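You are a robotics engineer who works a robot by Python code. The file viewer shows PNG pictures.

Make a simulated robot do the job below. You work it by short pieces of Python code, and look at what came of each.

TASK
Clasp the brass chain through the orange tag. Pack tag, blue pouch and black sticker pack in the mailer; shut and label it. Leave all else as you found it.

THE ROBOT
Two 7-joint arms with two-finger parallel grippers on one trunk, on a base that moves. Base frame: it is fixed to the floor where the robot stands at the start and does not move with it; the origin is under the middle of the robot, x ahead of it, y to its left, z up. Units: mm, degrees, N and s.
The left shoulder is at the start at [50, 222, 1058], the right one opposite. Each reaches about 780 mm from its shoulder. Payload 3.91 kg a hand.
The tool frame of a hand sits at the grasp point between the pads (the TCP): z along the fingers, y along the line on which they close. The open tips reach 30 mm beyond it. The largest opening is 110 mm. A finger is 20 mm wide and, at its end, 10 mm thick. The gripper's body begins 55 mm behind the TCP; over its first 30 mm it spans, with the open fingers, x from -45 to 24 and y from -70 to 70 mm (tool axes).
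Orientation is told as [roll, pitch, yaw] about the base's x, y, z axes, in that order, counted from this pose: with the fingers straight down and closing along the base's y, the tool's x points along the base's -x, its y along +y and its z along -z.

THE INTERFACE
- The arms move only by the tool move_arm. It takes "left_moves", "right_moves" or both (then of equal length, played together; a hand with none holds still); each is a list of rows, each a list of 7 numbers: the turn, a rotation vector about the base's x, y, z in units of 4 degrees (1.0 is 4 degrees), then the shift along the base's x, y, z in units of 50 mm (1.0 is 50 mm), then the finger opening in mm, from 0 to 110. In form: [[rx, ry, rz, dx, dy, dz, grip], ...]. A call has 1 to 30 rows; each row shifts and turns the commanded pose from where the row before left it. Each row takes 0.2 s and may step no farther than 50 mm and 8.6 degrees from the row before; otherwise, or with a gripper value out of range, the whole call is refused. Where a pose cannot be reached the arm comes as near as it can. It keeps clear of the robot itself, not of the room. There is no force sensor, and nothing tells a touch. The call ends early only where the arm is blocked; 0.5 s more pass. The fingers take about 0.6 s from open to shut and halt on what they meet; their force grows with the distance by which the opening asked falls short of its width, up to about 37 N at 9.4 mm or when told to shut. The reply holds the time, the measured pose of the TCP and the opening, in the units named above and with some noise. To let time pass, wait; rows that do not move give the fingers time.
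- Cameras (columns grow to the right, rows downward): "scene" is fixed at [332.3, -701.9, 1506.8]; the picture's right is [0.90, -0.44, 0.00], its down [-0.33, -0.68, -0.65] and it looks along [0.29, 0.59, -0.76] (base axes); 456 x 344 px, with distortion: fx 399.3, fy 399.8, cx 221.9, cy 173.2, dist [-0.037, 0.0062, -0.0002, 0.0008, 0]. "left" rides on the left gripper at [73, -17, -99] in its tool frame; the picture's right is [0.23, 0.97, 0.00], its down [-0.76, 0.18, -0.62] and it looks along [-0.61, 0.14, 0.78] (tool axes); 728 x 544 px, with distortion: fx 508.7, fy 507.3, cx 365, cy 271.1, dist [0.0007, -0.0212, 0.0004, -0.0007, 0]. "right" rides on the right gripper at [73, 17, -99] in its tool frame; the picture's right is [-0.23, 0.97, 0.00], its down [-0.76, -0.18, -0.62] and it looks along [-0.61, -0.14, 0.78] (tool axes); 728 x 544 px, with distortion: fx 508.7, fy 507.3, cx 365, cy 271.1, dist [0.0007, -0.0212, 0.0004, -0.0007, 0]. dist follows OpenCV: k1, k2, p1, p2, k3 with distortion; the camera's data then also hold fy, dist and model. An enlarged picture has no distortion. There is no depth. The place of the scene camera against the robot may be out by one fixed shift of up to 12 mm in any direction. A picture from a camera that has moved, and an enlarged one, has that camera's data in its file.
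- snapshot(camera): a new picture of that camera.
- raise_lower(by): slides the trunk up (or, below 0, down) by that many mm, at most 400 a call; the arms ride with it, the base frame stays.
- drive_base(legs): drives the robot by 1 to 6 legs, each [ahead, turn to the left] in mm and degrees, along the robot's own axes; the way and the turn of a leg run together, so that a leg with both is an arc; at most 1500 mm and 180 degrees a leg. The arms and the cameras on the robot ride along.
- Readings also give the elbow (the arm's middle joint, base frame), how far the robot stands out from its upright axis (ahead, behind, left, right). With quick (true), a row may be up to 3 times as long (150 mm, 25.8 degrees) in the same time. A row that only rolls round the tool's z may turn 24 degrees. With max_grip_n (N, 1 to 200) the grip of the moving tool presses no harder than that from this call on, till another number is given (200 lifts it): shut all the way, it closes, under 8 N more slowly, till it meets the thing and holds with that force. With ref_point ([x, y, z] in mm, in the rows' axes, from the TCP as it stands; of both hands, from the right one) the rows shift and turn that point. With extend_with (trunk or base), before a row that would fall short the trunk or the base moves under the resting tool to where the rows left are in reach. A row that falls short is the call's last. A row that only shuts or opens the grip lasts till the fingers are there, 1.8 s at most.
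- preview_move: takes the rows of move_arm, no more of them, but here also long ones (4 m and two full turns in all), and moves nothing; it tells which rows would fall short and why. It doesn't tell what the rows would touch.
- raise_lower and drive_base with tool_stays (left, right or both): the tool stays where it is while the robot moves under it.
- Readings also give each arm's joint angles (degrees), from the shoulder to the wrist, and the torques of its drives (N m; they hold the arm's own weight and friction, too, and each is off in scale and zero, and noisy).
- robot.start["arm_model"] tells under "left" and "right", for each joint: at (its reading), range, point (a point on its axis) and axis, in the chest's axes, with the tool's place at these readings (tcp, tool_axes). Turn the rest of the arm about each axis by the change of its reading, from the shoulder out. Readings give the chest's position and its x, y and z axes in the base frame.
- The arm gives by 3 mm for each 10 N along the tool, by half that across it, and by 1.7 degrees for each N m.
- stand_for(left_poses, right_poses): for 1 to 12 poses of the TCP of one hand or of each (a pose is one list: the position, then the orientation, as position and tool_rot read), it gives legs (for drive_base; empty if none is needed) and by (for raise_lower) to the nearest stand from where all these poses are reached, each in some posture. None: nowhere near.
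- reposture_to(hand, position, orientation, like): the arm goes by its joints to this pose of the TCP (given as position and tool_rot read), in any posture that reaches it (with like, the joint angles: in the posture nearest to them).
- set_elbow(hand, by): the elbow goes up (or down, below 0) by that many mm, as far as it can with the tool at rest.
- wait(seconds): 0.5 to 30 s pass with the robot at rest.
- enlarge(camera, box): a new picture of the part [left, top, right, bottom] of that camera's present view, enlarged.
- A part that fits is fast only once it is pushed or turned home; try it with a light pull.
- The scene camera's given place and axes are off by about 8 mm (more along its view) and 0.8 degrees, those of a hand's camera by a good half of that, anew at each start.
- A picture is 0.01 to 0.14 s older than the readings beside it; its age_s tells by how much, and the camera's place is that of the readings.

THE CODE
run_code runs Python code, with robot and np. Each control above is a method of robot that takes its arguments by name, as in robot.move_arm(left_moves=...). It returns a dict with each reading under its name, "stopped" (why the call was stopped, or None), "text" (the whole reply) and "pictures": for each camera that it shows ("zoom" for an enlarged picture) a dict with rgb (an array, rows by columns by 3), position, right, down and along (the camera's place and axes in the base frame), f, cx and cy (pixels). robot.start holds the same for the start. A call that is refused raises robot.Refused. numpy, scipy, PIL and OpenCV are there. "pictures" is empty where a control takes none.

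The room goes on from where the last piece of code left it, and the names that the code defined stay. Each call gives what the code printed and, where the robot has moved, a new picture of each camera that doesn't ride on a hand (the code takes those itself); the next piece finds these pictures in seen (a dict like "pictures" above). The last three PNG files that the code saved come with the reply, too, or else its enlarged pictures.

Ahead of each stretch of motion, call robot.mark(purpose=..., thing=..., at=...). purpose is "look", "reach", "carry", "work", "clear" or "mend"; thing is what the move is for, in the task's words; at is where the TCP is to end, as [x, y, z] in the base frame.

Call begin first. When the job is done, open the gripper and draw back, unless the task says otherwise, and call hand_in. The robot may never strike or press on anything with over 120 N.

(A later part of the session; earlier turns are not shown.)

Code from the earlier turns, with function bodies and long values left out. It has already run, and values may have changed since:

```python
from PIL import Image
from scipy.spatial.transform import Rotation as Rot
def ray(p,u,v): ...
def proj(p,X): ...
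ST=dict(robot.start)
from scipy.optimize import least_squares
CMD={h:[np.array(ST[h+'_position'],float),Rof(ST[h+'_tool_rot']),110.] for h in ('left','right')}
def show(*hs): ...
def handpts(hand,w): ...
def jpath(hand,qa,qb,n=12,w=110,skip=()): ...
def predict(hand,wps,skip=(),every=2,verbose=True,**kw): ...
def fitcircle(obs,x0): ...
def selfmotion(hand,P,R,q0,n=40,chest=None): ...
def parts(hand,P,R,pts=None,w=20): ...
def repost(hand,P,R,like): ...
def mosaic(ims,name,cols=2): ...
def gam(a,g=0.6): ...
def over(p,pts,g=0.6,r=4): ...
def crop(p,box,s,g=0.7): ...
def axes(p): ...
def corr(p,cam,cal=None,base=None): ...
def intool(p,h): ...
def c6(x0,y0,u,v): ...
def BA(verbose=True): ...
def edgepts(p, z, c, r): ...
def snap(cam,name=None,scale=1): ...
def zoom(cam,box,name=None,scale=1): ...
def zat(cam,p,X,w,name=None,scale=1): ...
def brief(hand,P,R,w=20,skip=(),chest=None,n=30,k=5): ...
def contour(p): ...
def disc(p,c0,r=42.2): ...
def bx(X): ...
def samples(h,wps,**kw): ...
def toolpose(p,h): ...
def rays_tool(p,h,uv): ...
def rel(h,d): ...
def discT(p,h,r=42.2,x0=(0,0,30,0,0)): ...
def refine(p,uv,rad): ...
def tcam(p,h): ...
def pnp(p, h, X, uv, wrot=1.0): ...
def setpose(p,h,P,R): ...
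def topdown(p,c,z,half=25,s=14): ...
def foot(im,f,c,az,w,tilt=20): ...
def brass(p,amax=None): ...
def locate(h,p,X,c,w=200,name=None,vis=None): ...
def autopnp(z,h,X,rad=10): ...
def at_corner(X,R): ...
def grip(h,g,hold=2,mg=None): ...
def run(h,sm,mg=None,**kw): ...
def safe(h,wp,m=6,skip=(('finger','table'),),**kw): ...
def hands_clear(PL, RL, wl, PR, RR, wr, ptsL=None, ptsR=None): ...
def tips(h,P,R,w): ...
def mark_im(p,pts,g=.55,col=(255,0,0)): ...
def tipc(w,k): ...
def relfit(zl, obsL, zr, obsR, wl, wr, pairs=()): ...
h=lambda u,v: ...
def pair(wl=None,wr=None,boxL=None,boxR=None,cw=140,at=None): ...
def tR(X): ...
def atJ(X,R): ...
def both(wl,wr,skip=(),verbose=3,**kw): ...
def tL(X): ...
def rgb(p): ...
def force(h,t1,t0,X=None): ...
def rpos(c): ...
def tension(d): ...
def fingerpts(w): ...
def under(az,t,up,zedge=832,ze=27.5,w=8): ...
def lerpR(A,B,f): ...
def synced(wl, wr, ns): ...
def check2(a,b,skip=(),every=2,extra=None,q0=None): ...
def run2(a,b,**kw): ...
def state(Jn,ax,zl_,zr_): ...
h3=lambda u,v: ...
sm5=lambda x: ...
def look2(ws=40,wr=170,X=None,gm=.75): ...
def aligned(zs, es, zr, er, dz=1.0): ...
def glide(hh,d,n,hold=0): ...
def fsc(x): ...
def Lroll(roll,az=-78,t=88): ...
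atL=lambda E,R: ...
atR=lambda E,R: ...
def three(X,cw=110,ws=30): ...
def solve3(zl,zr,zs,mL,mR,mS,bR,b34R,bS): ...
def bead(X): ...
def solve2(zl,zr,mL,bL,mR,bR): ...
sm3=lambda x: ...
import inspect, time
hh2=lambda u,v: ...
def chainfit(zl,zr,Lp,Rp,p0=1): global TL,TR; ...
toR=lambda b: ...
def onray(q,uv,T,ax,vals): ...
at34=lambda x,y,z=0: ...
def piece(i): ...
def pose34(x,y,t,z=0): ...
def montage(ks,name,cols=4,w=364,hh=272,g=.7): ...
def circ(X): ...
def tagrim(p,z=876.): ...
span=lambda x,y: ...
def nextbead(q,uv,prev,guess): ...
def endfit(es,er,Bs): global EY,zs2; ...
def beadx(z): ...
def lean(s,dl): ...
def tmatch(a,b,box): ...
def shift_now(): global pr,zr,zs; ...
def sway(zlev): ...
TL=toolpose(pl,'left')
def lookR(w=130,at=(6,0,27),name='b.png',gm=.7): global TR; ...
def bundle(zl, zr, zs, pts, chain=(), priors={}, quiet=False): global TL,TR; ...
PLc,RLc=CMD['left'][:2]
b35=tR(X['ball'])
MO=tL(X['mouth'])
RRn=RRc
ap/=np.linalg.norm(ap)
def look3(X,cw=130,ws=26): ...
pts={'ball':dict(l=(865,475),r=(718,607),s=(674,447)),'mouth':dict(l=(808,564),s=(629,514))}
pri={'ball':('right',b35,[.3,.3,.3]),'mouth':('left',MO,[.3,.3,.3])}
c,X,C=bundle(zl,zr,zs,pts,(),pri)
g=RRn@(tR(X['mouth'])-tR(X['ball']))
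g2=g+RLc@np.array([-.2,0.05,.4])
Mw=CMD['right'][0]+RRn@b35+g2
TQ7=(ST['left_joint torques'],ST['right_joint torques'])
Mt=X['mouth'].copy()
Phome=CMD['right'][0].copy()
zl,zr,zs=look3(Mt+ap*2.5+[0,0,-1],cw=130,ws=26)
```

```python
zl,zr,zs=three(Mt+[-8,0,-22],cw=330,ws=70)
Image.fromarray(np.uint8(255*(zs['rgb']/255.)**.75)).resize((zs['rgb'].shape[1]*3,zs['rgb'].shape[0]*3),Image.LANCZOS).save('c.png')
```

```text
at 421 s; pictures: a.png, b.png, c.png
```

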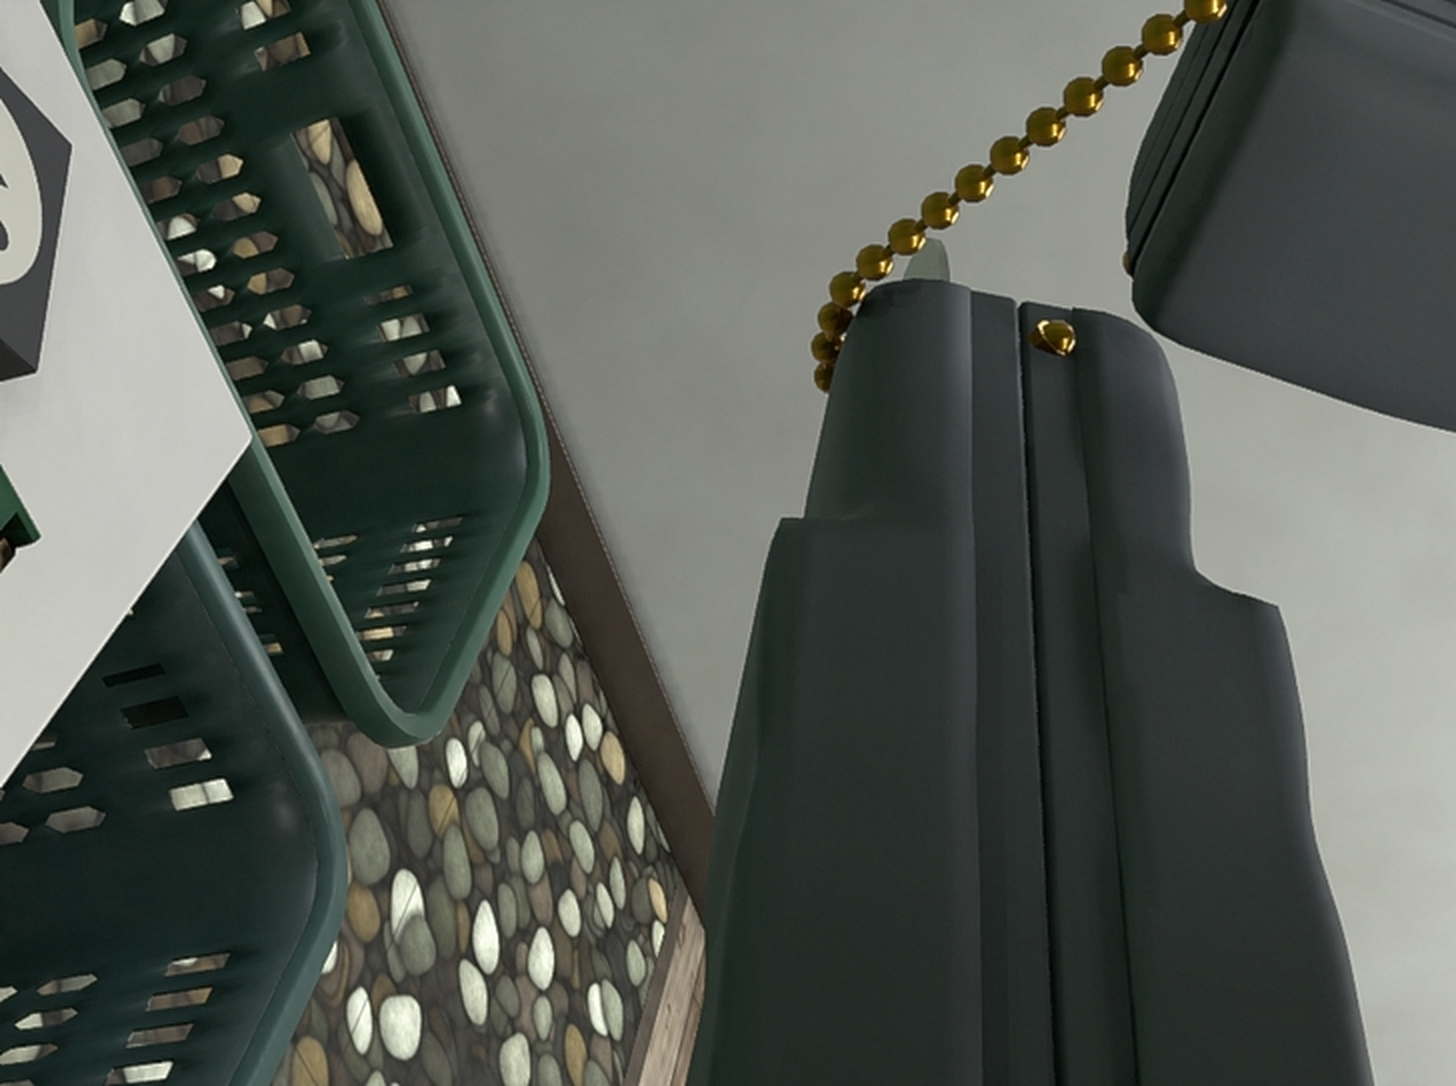

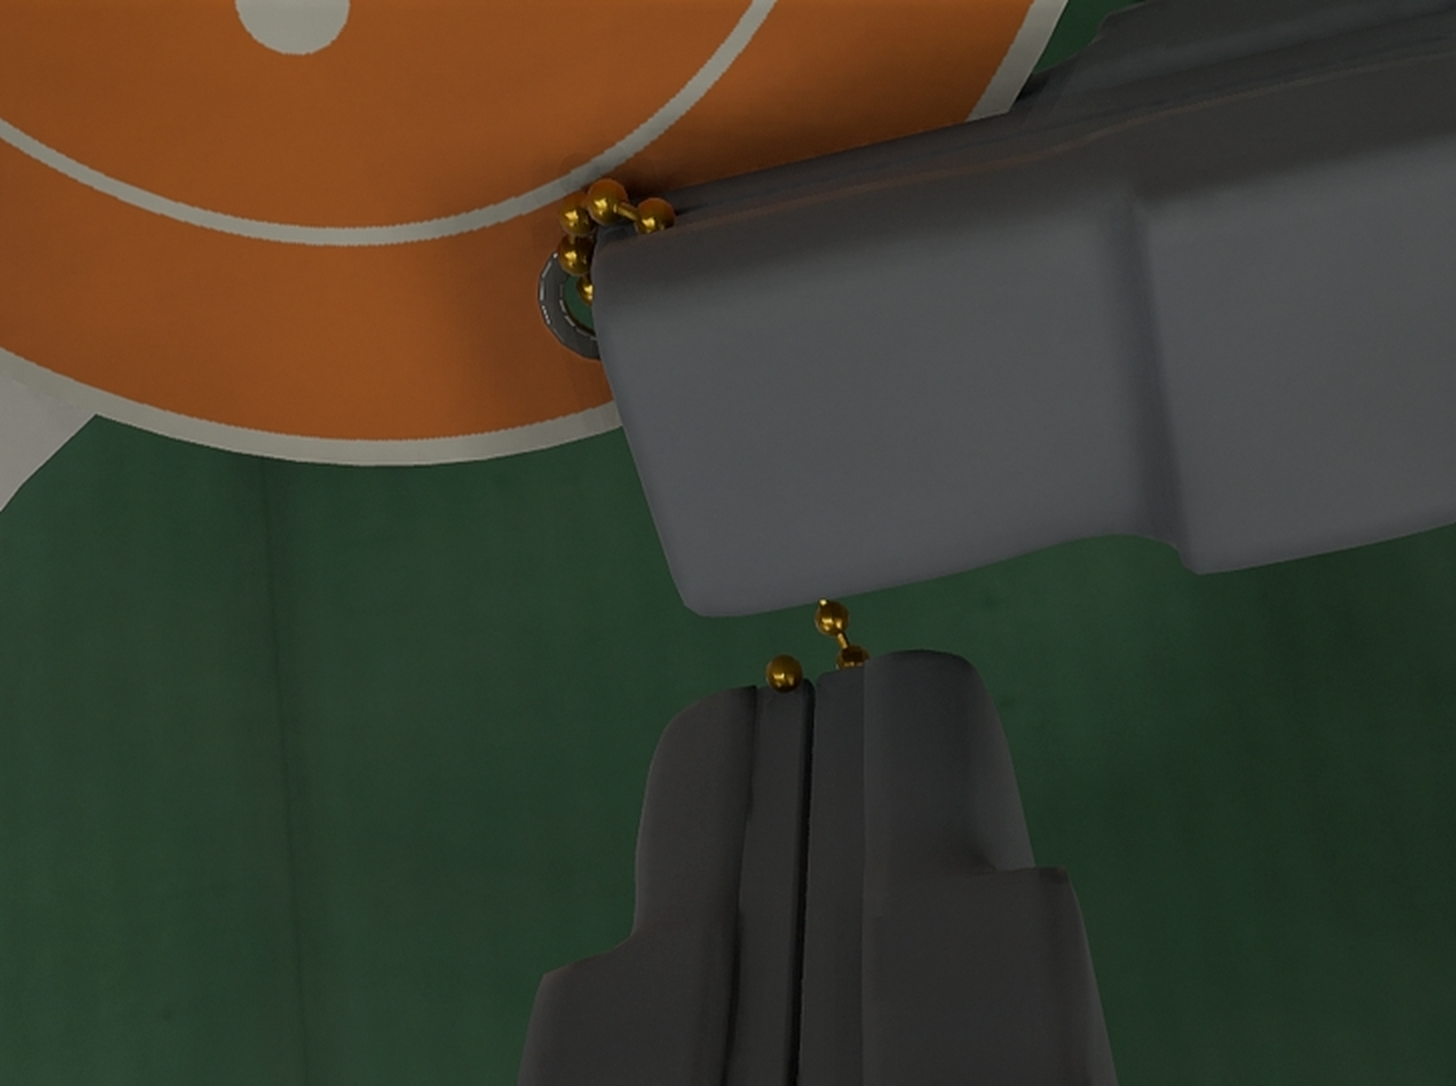

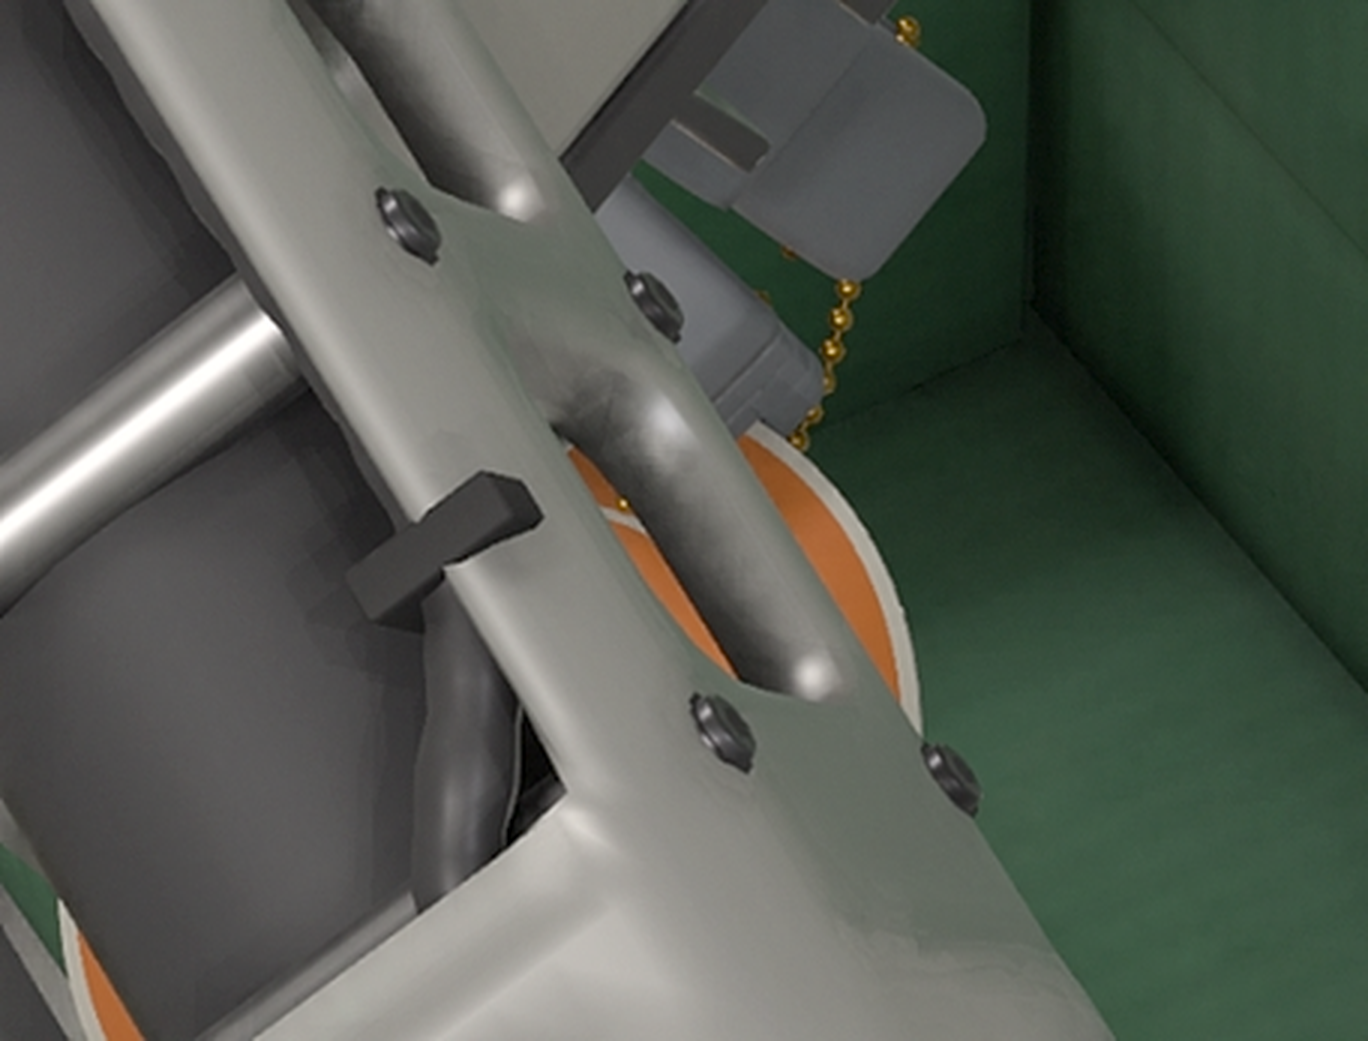

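```python
TL=toolpose(zl,'left');TR=toolpose(zr,'right')
pts={'ball':dict(l=(1143,260),r=(784,673),s=(793,247)),'mouth':dict(l=(1056,337),s=(762,300))}
pri={'ball':('right',np.array([10.8,-1.7,28.7]),[.7,.7,.7]),'mouth':('left',MO,[.3,.3,.3])}
c,X,C=bundle(zl,zr,zs,pts,(),pri)
rimR=[(0,348),(96,414),(200,444),(380,465),(500,452),(608,426),(1005,113),(1066,2)]
rimS=[(757,422),(810,460),(860,520),(903,610),(921,730),(57,900),(65,980),(88,1035)]
def f(x):
    c=x[:3];n=np.array([np.tan(x[3]),1,np.tan(x[4])]);n/=np.linalg.norm(n);r=[]
    for q,P,hh in((C['r'],rimR,h),(C['s'],rimS,h3)):
        for uv in P:
            o,d=ray(q,*hh(*uv));o=tL(o);d=d@TL[1];Xp=o+d*((c-o)@n)/(d@n);r.append(np.linalg.norm(Xp-c)-44)
    o,d=ray(C['l'],*h(930,240));o=tL(o);d=d@TL[1];r.append(((o+d*160)-c)@n)
    return r
s=least_squares(f,[-45,-8,45,0,0]);print(s.x[:3],np.degrees(s.x[3:]),np.round(s.fun,1))
cT=s.x[:3];n=np.array([np.tan(s.x[3]),1,np.tan(s.x[4])]);n/=np.linalg.norm(n)
def onT(uv):
    o,d=ray(C['r'],*h(*uv));o=tL(o);d=d@TL[1];return o+d*((cT-o)@n)/(d@n)
print('eyelet',onT((598,300)),'rim',onT((608,426)),onT((1005,113)),'normal in base',TL[1]@n)
print(force('left',ST['left_joint torques'],TQ7[0],Mw),force('right',ST['right_joint torques'],TQ7[1],Mw))
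```

```text
cost 1.8 left [ 0.82  1.84 -2.28  0.   -0.02  0.01] scene [ 0.71 -1.73 -0.87]
ball [ 532.63 -228.63 1007.37] L [15.82  6.36 26.67] R [10.92 -1.52 28.58]
mouth [ 529.35 -227.77 1001.03] L [10.13  2.16 25.36] R [17.09 -0.   31.95]
[-40.9  -3.1  38.5] [ 1.8 -1.5] [-1.1  0.6  0.6  0.6  0.3  0.2 -0.1 -0.1 -0.4 -0.2 -0.3 -0.2 -0.  -0.
  0.3 -0.2 -0.7]
eyelet [-4.7 -4.4 33. ] rim [ 3.1 -4.6 34.9] [-9.6 -4.9  7.7] normal in base [-0.4 -0.1  0.9]
[-0.2  1.   0.9] [1.3 0.5 0.6]
at 421 s; pictures: none, as the robot has not moved
```

```python
zl,zr,zs=look3(Mt+ap*3.5+[0,0,0],cw=122,ws=20)
```

```text
at 421 s; pictures: a.png, b.png, c.png
```

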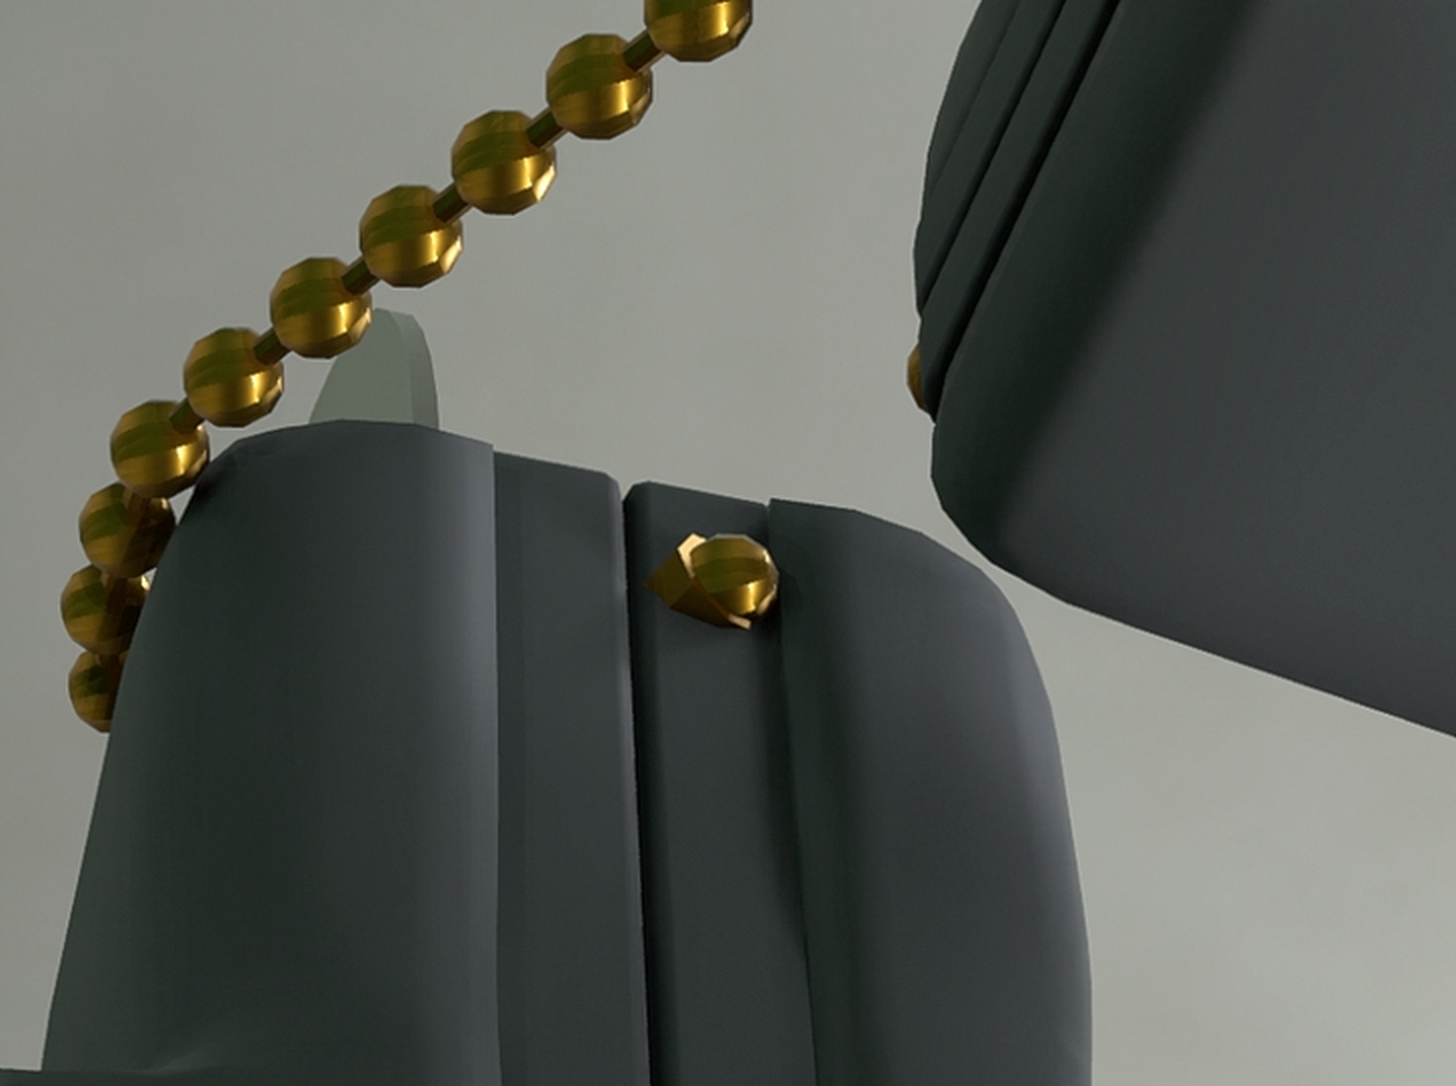

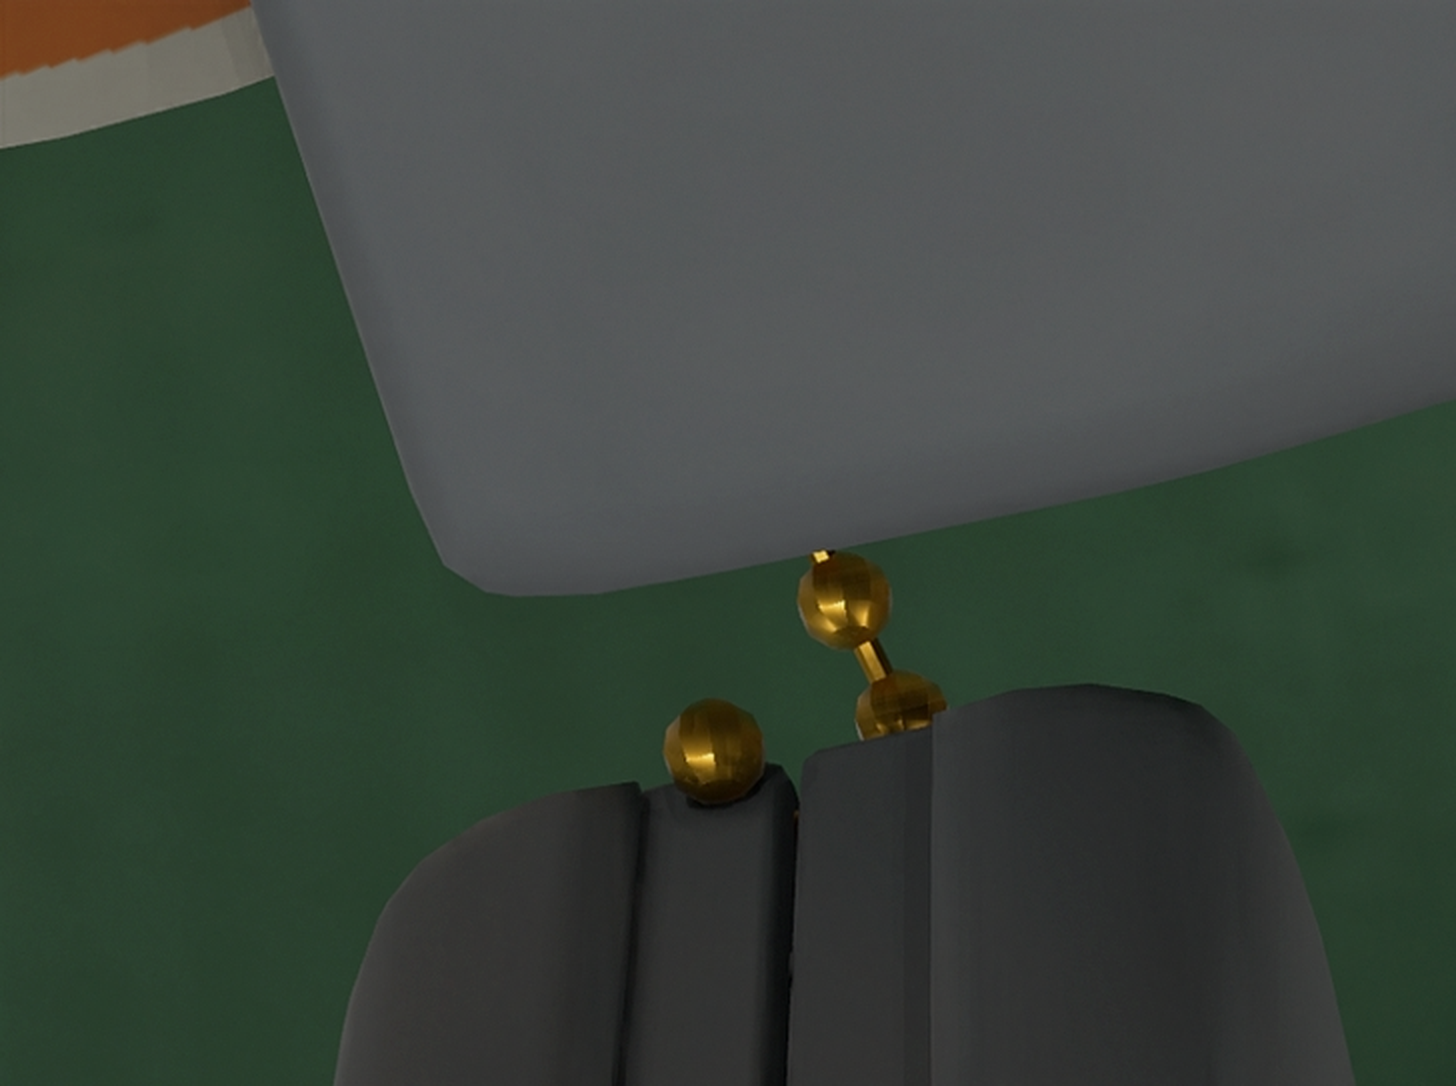

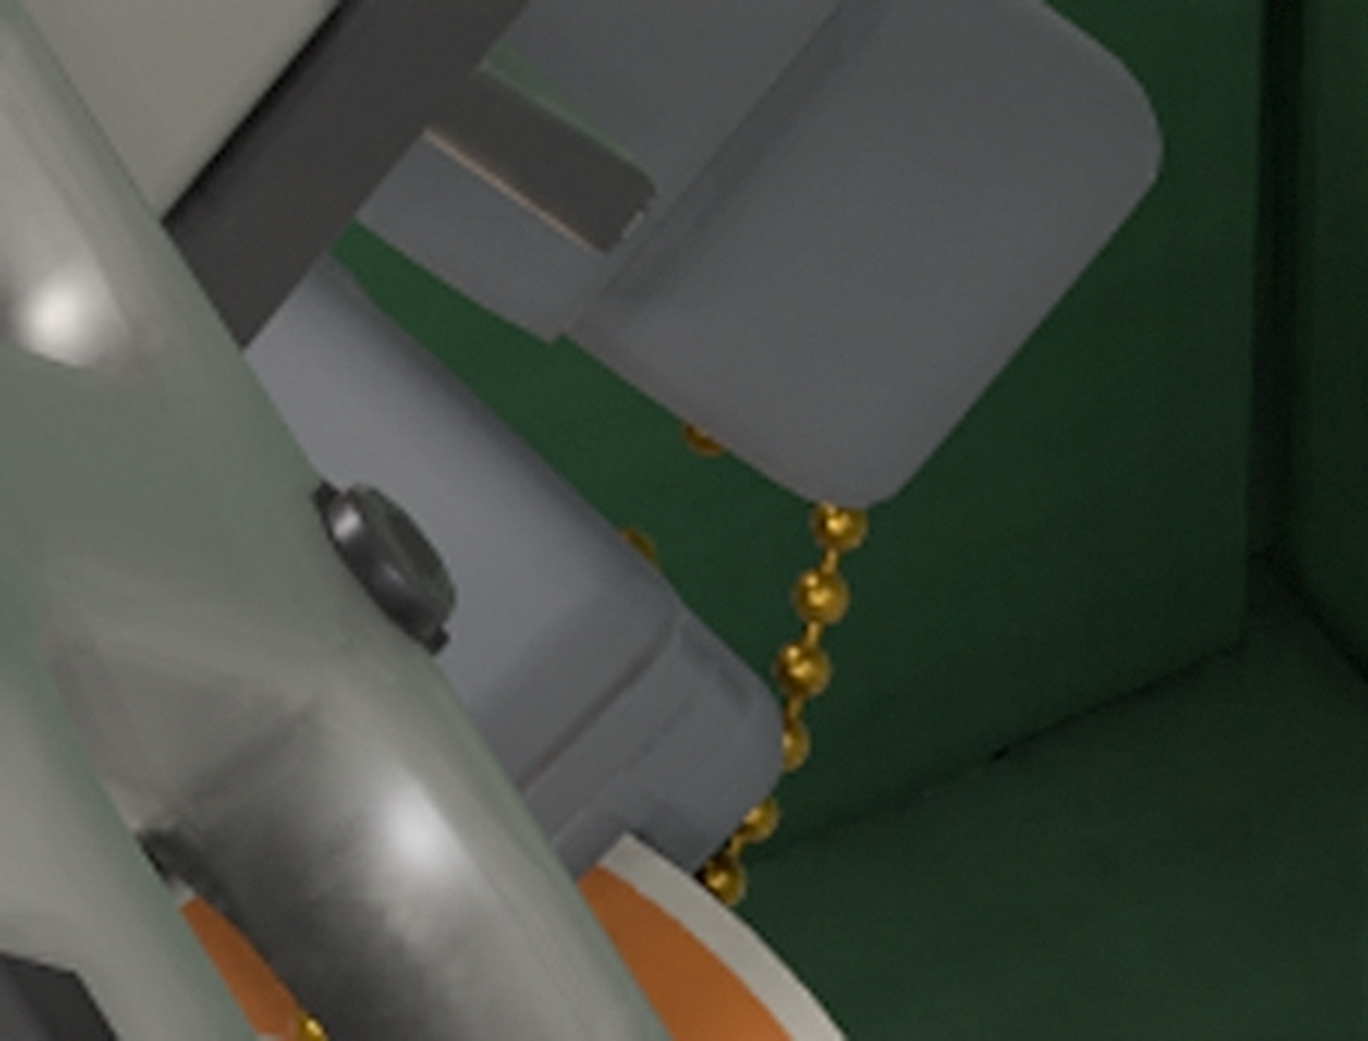

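```python
Lb=[(160,450),(234,376),(321,307),(411,236),(504,162),(599,86),(698,9)];Rb=[(844,600),(902,718)];Sb=[(718,882),(750,820),(782,745),(803,670),(820,597),(838,525)]
res=[]
for oR in (2,3,4,5):
  for oS in (-3,-2,-1,0):
    pts={'ball':dict(l=(959,377),r=(715,751),s=(708,428)),'mouth':dict(l=(730,582),s=(631,554))};ch=[]
    for i,p in enumerate(Lb):
        d=dict(l=p)
        if 0<=i-oR<2: d['r']=Rb[i-oR]
        if 0<=i-oS<6: d['s']=Sb[i-oS]
        if len(d)>1: pts['c%d'%i]=d;ch.append('c%d'%i)
    pri={'ball':('right',np.array([10.9,-1.5,28.6]),[1,1,1.5]),'mouth':('left',MO,[.5,.5,.8])}
    c,X,C=bundle(zl,zr,zs,pts,ch,pri,quiet=True);res.append((round(c,1),oR,oS,pts,ch))
res.sort(key=lambda x:x[0]);print([r[:3] for r in res[:5]])
c,X,C=bundle(zl,zr,zs,res[0][3],res[0][4],pri)
def onrayL(q,uv,ax,v):
    o,d=ray(q,*h(*uv));o=tL(o);d=d@TL[1];return o+d*(v-o[ax])/d[ax]
def onrayR(q,uv,ax,v):
    o,d=ray(q,*h(*uv));o=tR(o);d=d@TR[1];return o+d*(v-o[ax])/d[ax]
with np.printoptions(precision=2):
    print('left tip outline',[onrayL(C['r'],uv,1,7) for uv in((275,78),(410,488),(444,566))],'side',[onrayL(C['r'],uv,1,9.5) for uv in((600,594),(900,536))])
    print('right finger corner',[onrayR(C['l'],uv,1,0.) for uv in((935,415),(1110,0))],[onrayR(C['l'],uv,1,9) for uv in((932,480),(1070,604),(1450,735))])
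```

```text
[(np.float64(1.0), 4, -2), (np.float64(67.7), 4, -3), (np.float64(78.3), 4, -1), (np.float64(99.6), 3, -3), (np.float64(125.8), 5, -1)]
cost 1.03 left [ 0.39  1.49 -1.92 -0.    0.02  0.03] scene [ 0.51 -1.55 -0.66]
ball [ 532.22 -228.6  1007.66] L [15.86  6.26 26.31] R [11.07 -1.4  28.12]
mouth [ 528.87 -227.95 1001.46] L [10.14  2.24 25.18] R [17.24 -0.08 31.3 ]
c0 [ 534.72 -228.96  989.12] L [  9.19 -11.16  27.87] R [20.01 -2.32 44.53]
c1 [ 536.34 -227.74  991.55] L [11.95 -9.92 26.94] R [17.1  -1.46 43.63]
c2 [ 537.71 -226.64  994.15] L [14.55 -8.4  26.06] R [14.3  -0.66 42.45]
c3 [ 539.07 -225.59  996.76] L [17.14 -6.86 25.23] R [11.52  0.09 41.25]
c4 [ 540.47 -224.54  999.37] L [19.76 -5.34 24.41] R [ 8.71  0.83 40.07]
c5 [ 541.86 -223.45 1001.96] L [22.37 -3.83 23.56] R [ 5.9   1.61 38.89]
left tip outline [array([-2.21,  7.  , 30.96]), array([ 7.5 ,  7.  , 30.96]), array([ 9.52,  7.  , 30.78])] side [array([ 9.45,  9.5 , 27.12]), array([ 9.49,  9.5 , 20.5 ])]
right finger corner [array([11.47,  0.  , 28.59]), array([ 0.76,  0.  , 29.02])] [array([ 8.41,  9.  , 30.24]), array([10.13,  9.  , 26.29]), array([10.15,  9.  , 17.25])]
at 421 s; pictures: none, as the robot has not moved
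```

```python
PRc,RRc=CMD['right'][:2]
b35=tR(X['ball']);MO=tL(X['mouth']);Mw=PRc+RRc@tR(X['mouth']);Mt=X['mouth'].copy()
RRn=RRc@Rot.from_euler('z',12,degrees=True).as_matrix()
apL=np.array([.85,.49,-.16]);apL/=np.linalg.norm(apL);ap=RLc@apL
offL=Mw-(PLc+RLc@MO);print([hands_clear(PLc+offL,RLc,0,bead(Mw+ap*k),RRn,0) for k in (3.3,2.2)])
bw=PRc+RRc@b35;tgt=Mw+ap*3.5
sm=[]
for f1,f2 in((.15,.2),(.5,.5),(.85,.75),(1,.92),(1,1)):
    Rn=lerpR(RRc,RRn,f1);sm.append((bw+(tgt-bw)*f2-Rn@b35,Rn,0))
check2([tuple(CMD['left'])]*5,sm,skip=('tag',),extra=span,every=2)
robot.mark(purpose='mend',thing='brass chain clasp',at=list(map(float,sm[-1][0])))
run('right',sm)
time.sleep(1)
zl,zr,zs=look3(Mt+ap*1.5,cw=122,ws=20)
```

```text
[[(1.9, 'ltipA', 'rtipB'), (2.2, 'rtipB', 'ltipA'), (2.3, 'lfing', 'rfing')], [(1.0, 'ltipA', 'rtipB'), (1.2, 'rtipB', 'ltipA'), (1.3, 'lfing', 'rfing')]]
0 [ 44.  41. -67. 103. 145. -27. 152.] [  68.   23.  -68.  122.   42. -104.   76.] (31, 'cam', 'lid') (100, 'finger', 'lid') (2.7, 'lfing', 'rfing') miss 0.0 47.5
2 [ 44.  41. -67. 103. 145. -27. 152.] [  66.   22.  -67.  122.   40. -106.   83.] (31, 'cam', 'lid') (101, 'finger', 'lid') (2.6, 'lfing', 'rfing') miss 0.0 45.5
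4 [ 44.  41. -67. 103. 145. -27. 152.] [  66.   22.  -66.  122.   40. -106.   84.] (31, 'cam', 'lid') (101, 'finger', 'lid') (1.8, 'ltipA', 'rtipB') miss 0.0 44.7
t 422.4
right p [ 522.2 -230.7 1035.1] err [-0.6 -1.3  1. ] rerr [0.  0.1 0. ] w 0.0 q [69.3, 23.7, -69.1, 122.5, 42.9, -103.8, 86.7] elb [432.6, -525.2, 1094.6]
at 423 s; pictures: scene, a.png, b.png, c.png
```

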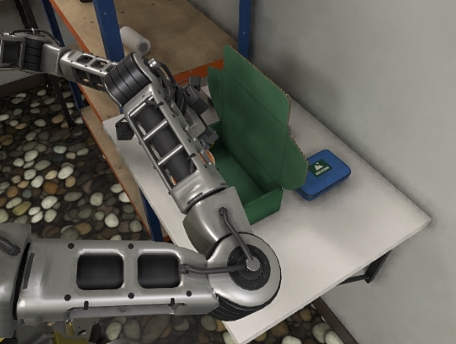

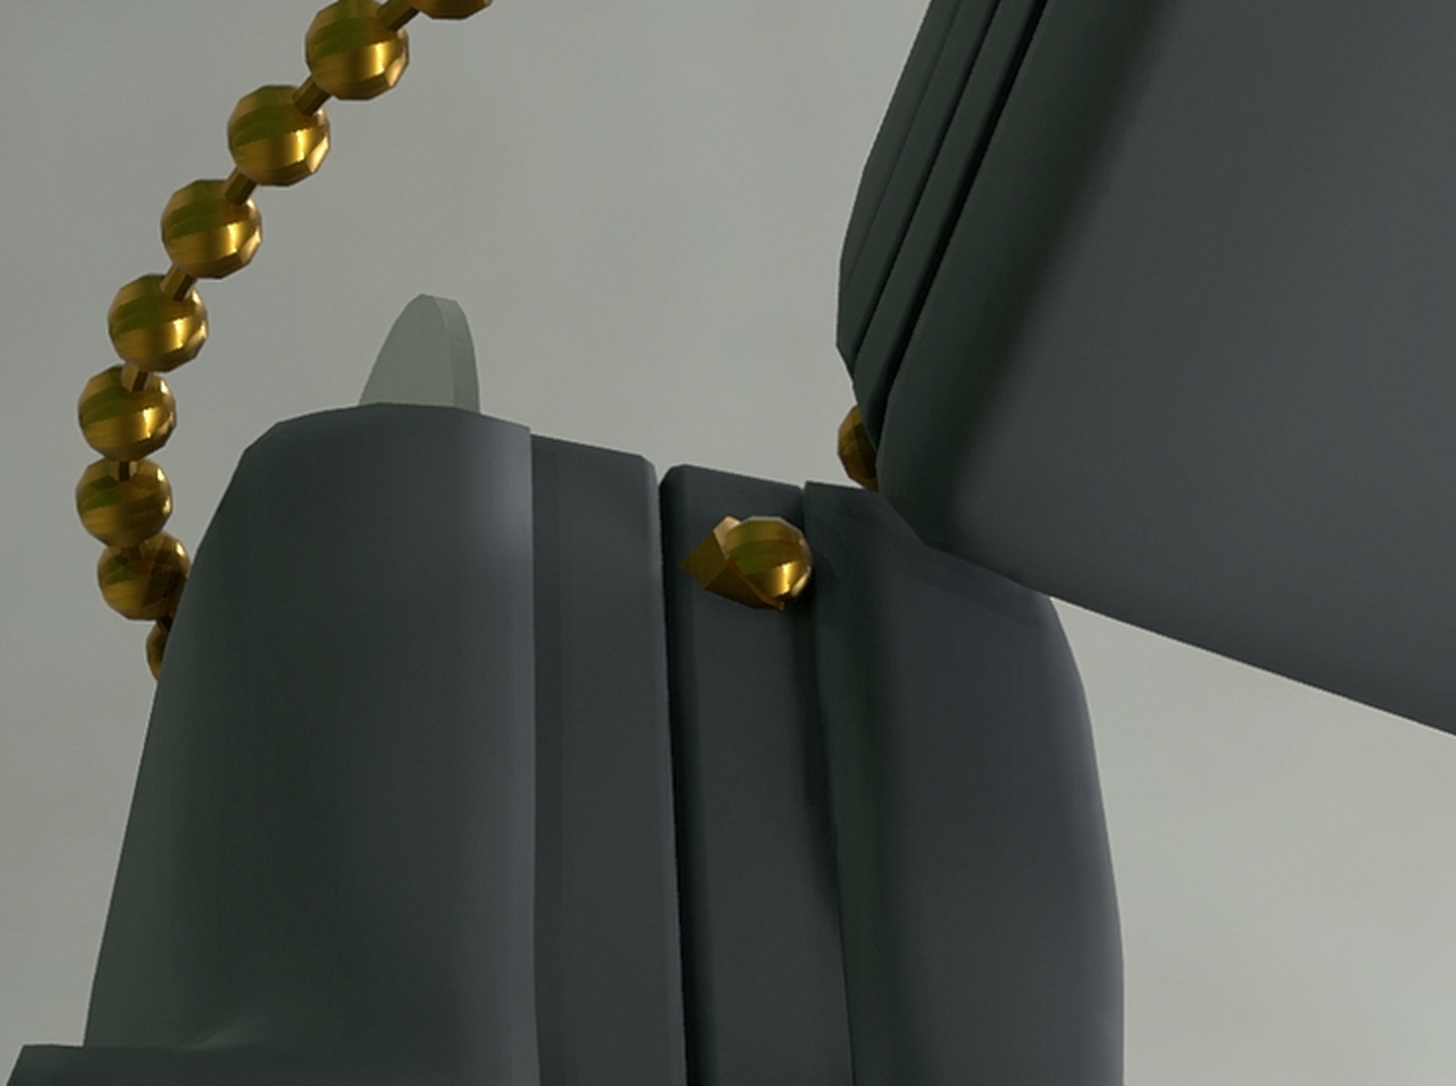

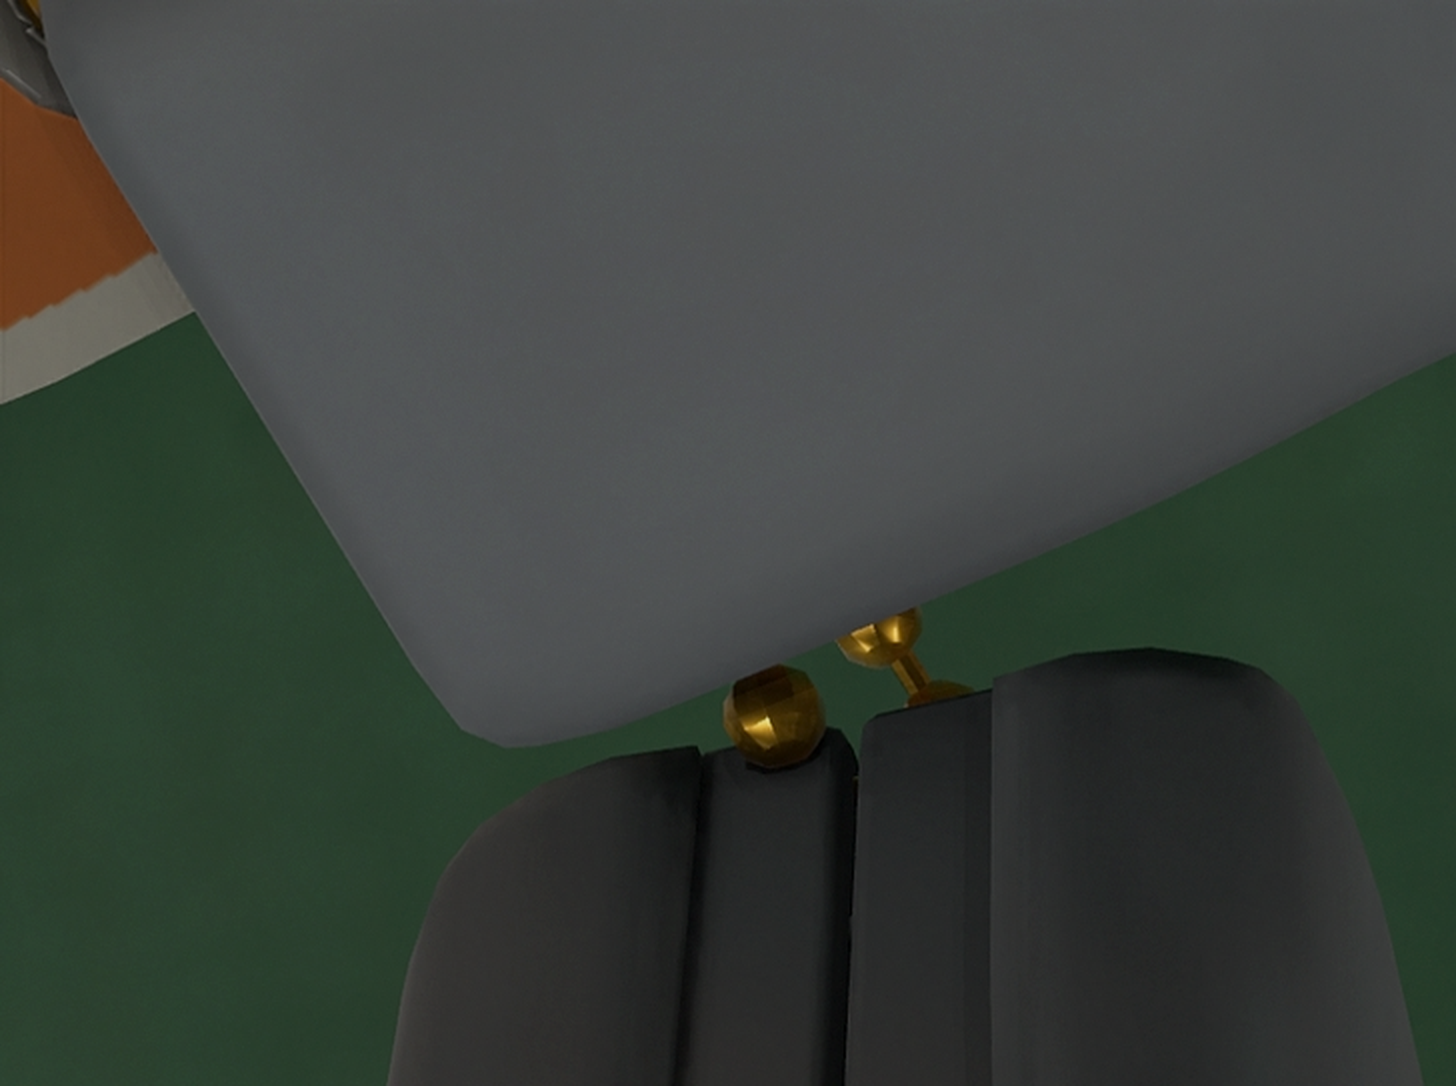

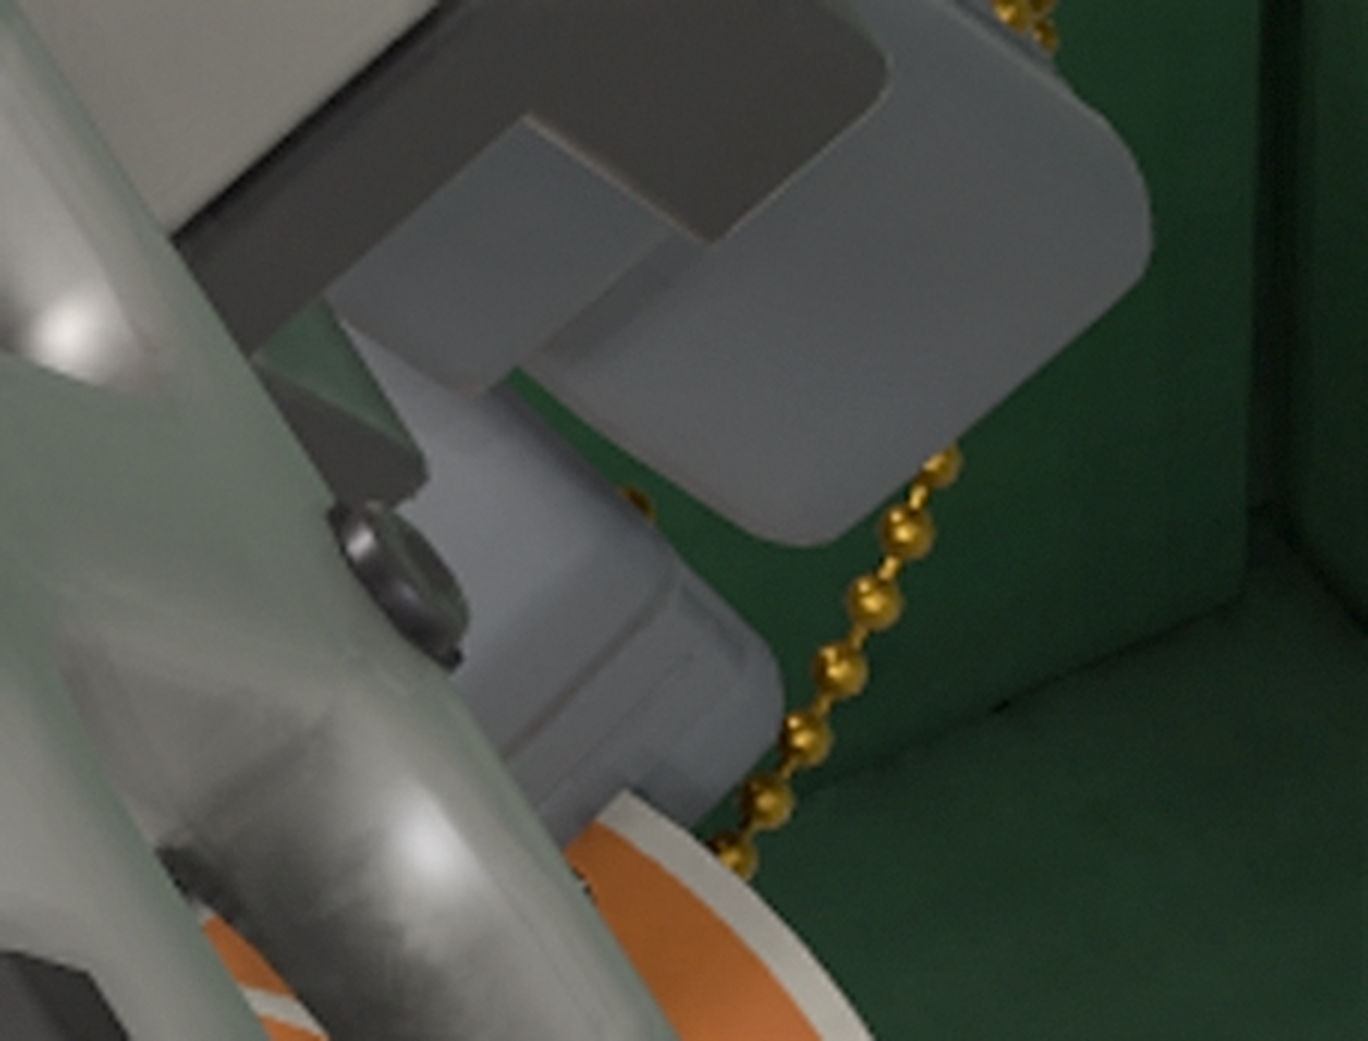

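```python
def prox(zl,zr,ballL=None,ballR=None,tipR=(),sideR=(),sideL=(),mouthL=None):
    global TL,TR
    TL0=toolpose(zl,'left');TR=toolpose(zr,'right');qr=setpose(zr,'right',*TR)
    b=b35 if ballR is None else (lambda o,d:tR(o+d*((TR[0]+TR[1]@b35-o)@d)))(*ray(qr,*h(*ballR)))
    def f(x):
        global TL
        TL=(TL0[0]+x,TL0[1]);ql=setpose(zl,'left',*TL);r=[x/6]
        if ballL:
            o,d=ray(ql,*h(*ballL));v=TR[0]+TR[1]@b-o;r.append((v-d*(v@d))/.12)
        r.append([(onrayL(qr,uv,1,7)[2]-30.96)/.15 for uv in tipR]);r.append([(onrayL(qr,uv,1,9.5)[0]-9.47)/.25 for uv in sideR]);r.append([(onrayR(ql,uv,1,9)[0]-10.14)/.3 for uv in sideL])
        return np.concatenate(r)
    s=least_squares(f,np.zeros(3));f(s.x);ql=setpose(zl,'left',*TL)
    m=MO if mouthL is None else (lambda o,d:tL(o+d*((TL[0]+TL[1]@MO-o)@d)))(*ray(ql,*h(*mouthL)))
    g=tL(TR[0]+TR[1]@b)-m
    with np.printoptions(precision=2,suppress=True): print('res',s.fun[3:],'\nball R',b,'mouth L',m,'ball-mouth in L',g,'dist',np.linalg.norm(g).round(2),'along',(g@apL).round(2),'lat',g-apL*(g@apL))
    return g
g=prox(zl,zr,(887,443),(775,716),((195,311),(405,655)),((600,728),(835,638)),((1050,597),(1450,732)),(765,564))
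```

```text
res [-0.06  0.02 -0.02 -0.16  0.13 -0.36  0.29  0.18  0.05] 
ball R [11.03 -1.4  28.1 ] mouth L [10.12  2.25 25.17] ball-mouth in L [3.72 1.98 0.01] dist 4.22 along 4.16 lat [ 0.17 -0.07  0.68]
at 423 s; pictures: none, as the robot has not moved
```

```python
d=RLc@(apL*2.85-g);P0_=CMD['right'][0].copy()
robot.mark(purpose='mend',thing='brass chain clasp',at=list(map(float,P0_+d)))
run('right',[(P0_+d*f,RRn,0) for f in(.4,.8,1)])
zl,zr,zs=look3(Mt+ap*1.5,cw=122,ws=20)
```

```text
t 423.2
right p [ 522.3 -229.8 1034.1] err [ 0.4 -0.7  1.1] rerr [-0.2  0.2  0.1] w 0.0 q [69.1, 23.6, -69.3, 122.5, 42.7, -103.8, 86.8] elb [434.0, -525.3, 1092.7]
at 423 s; pictures: scene, a.png, b.png, c.png
```

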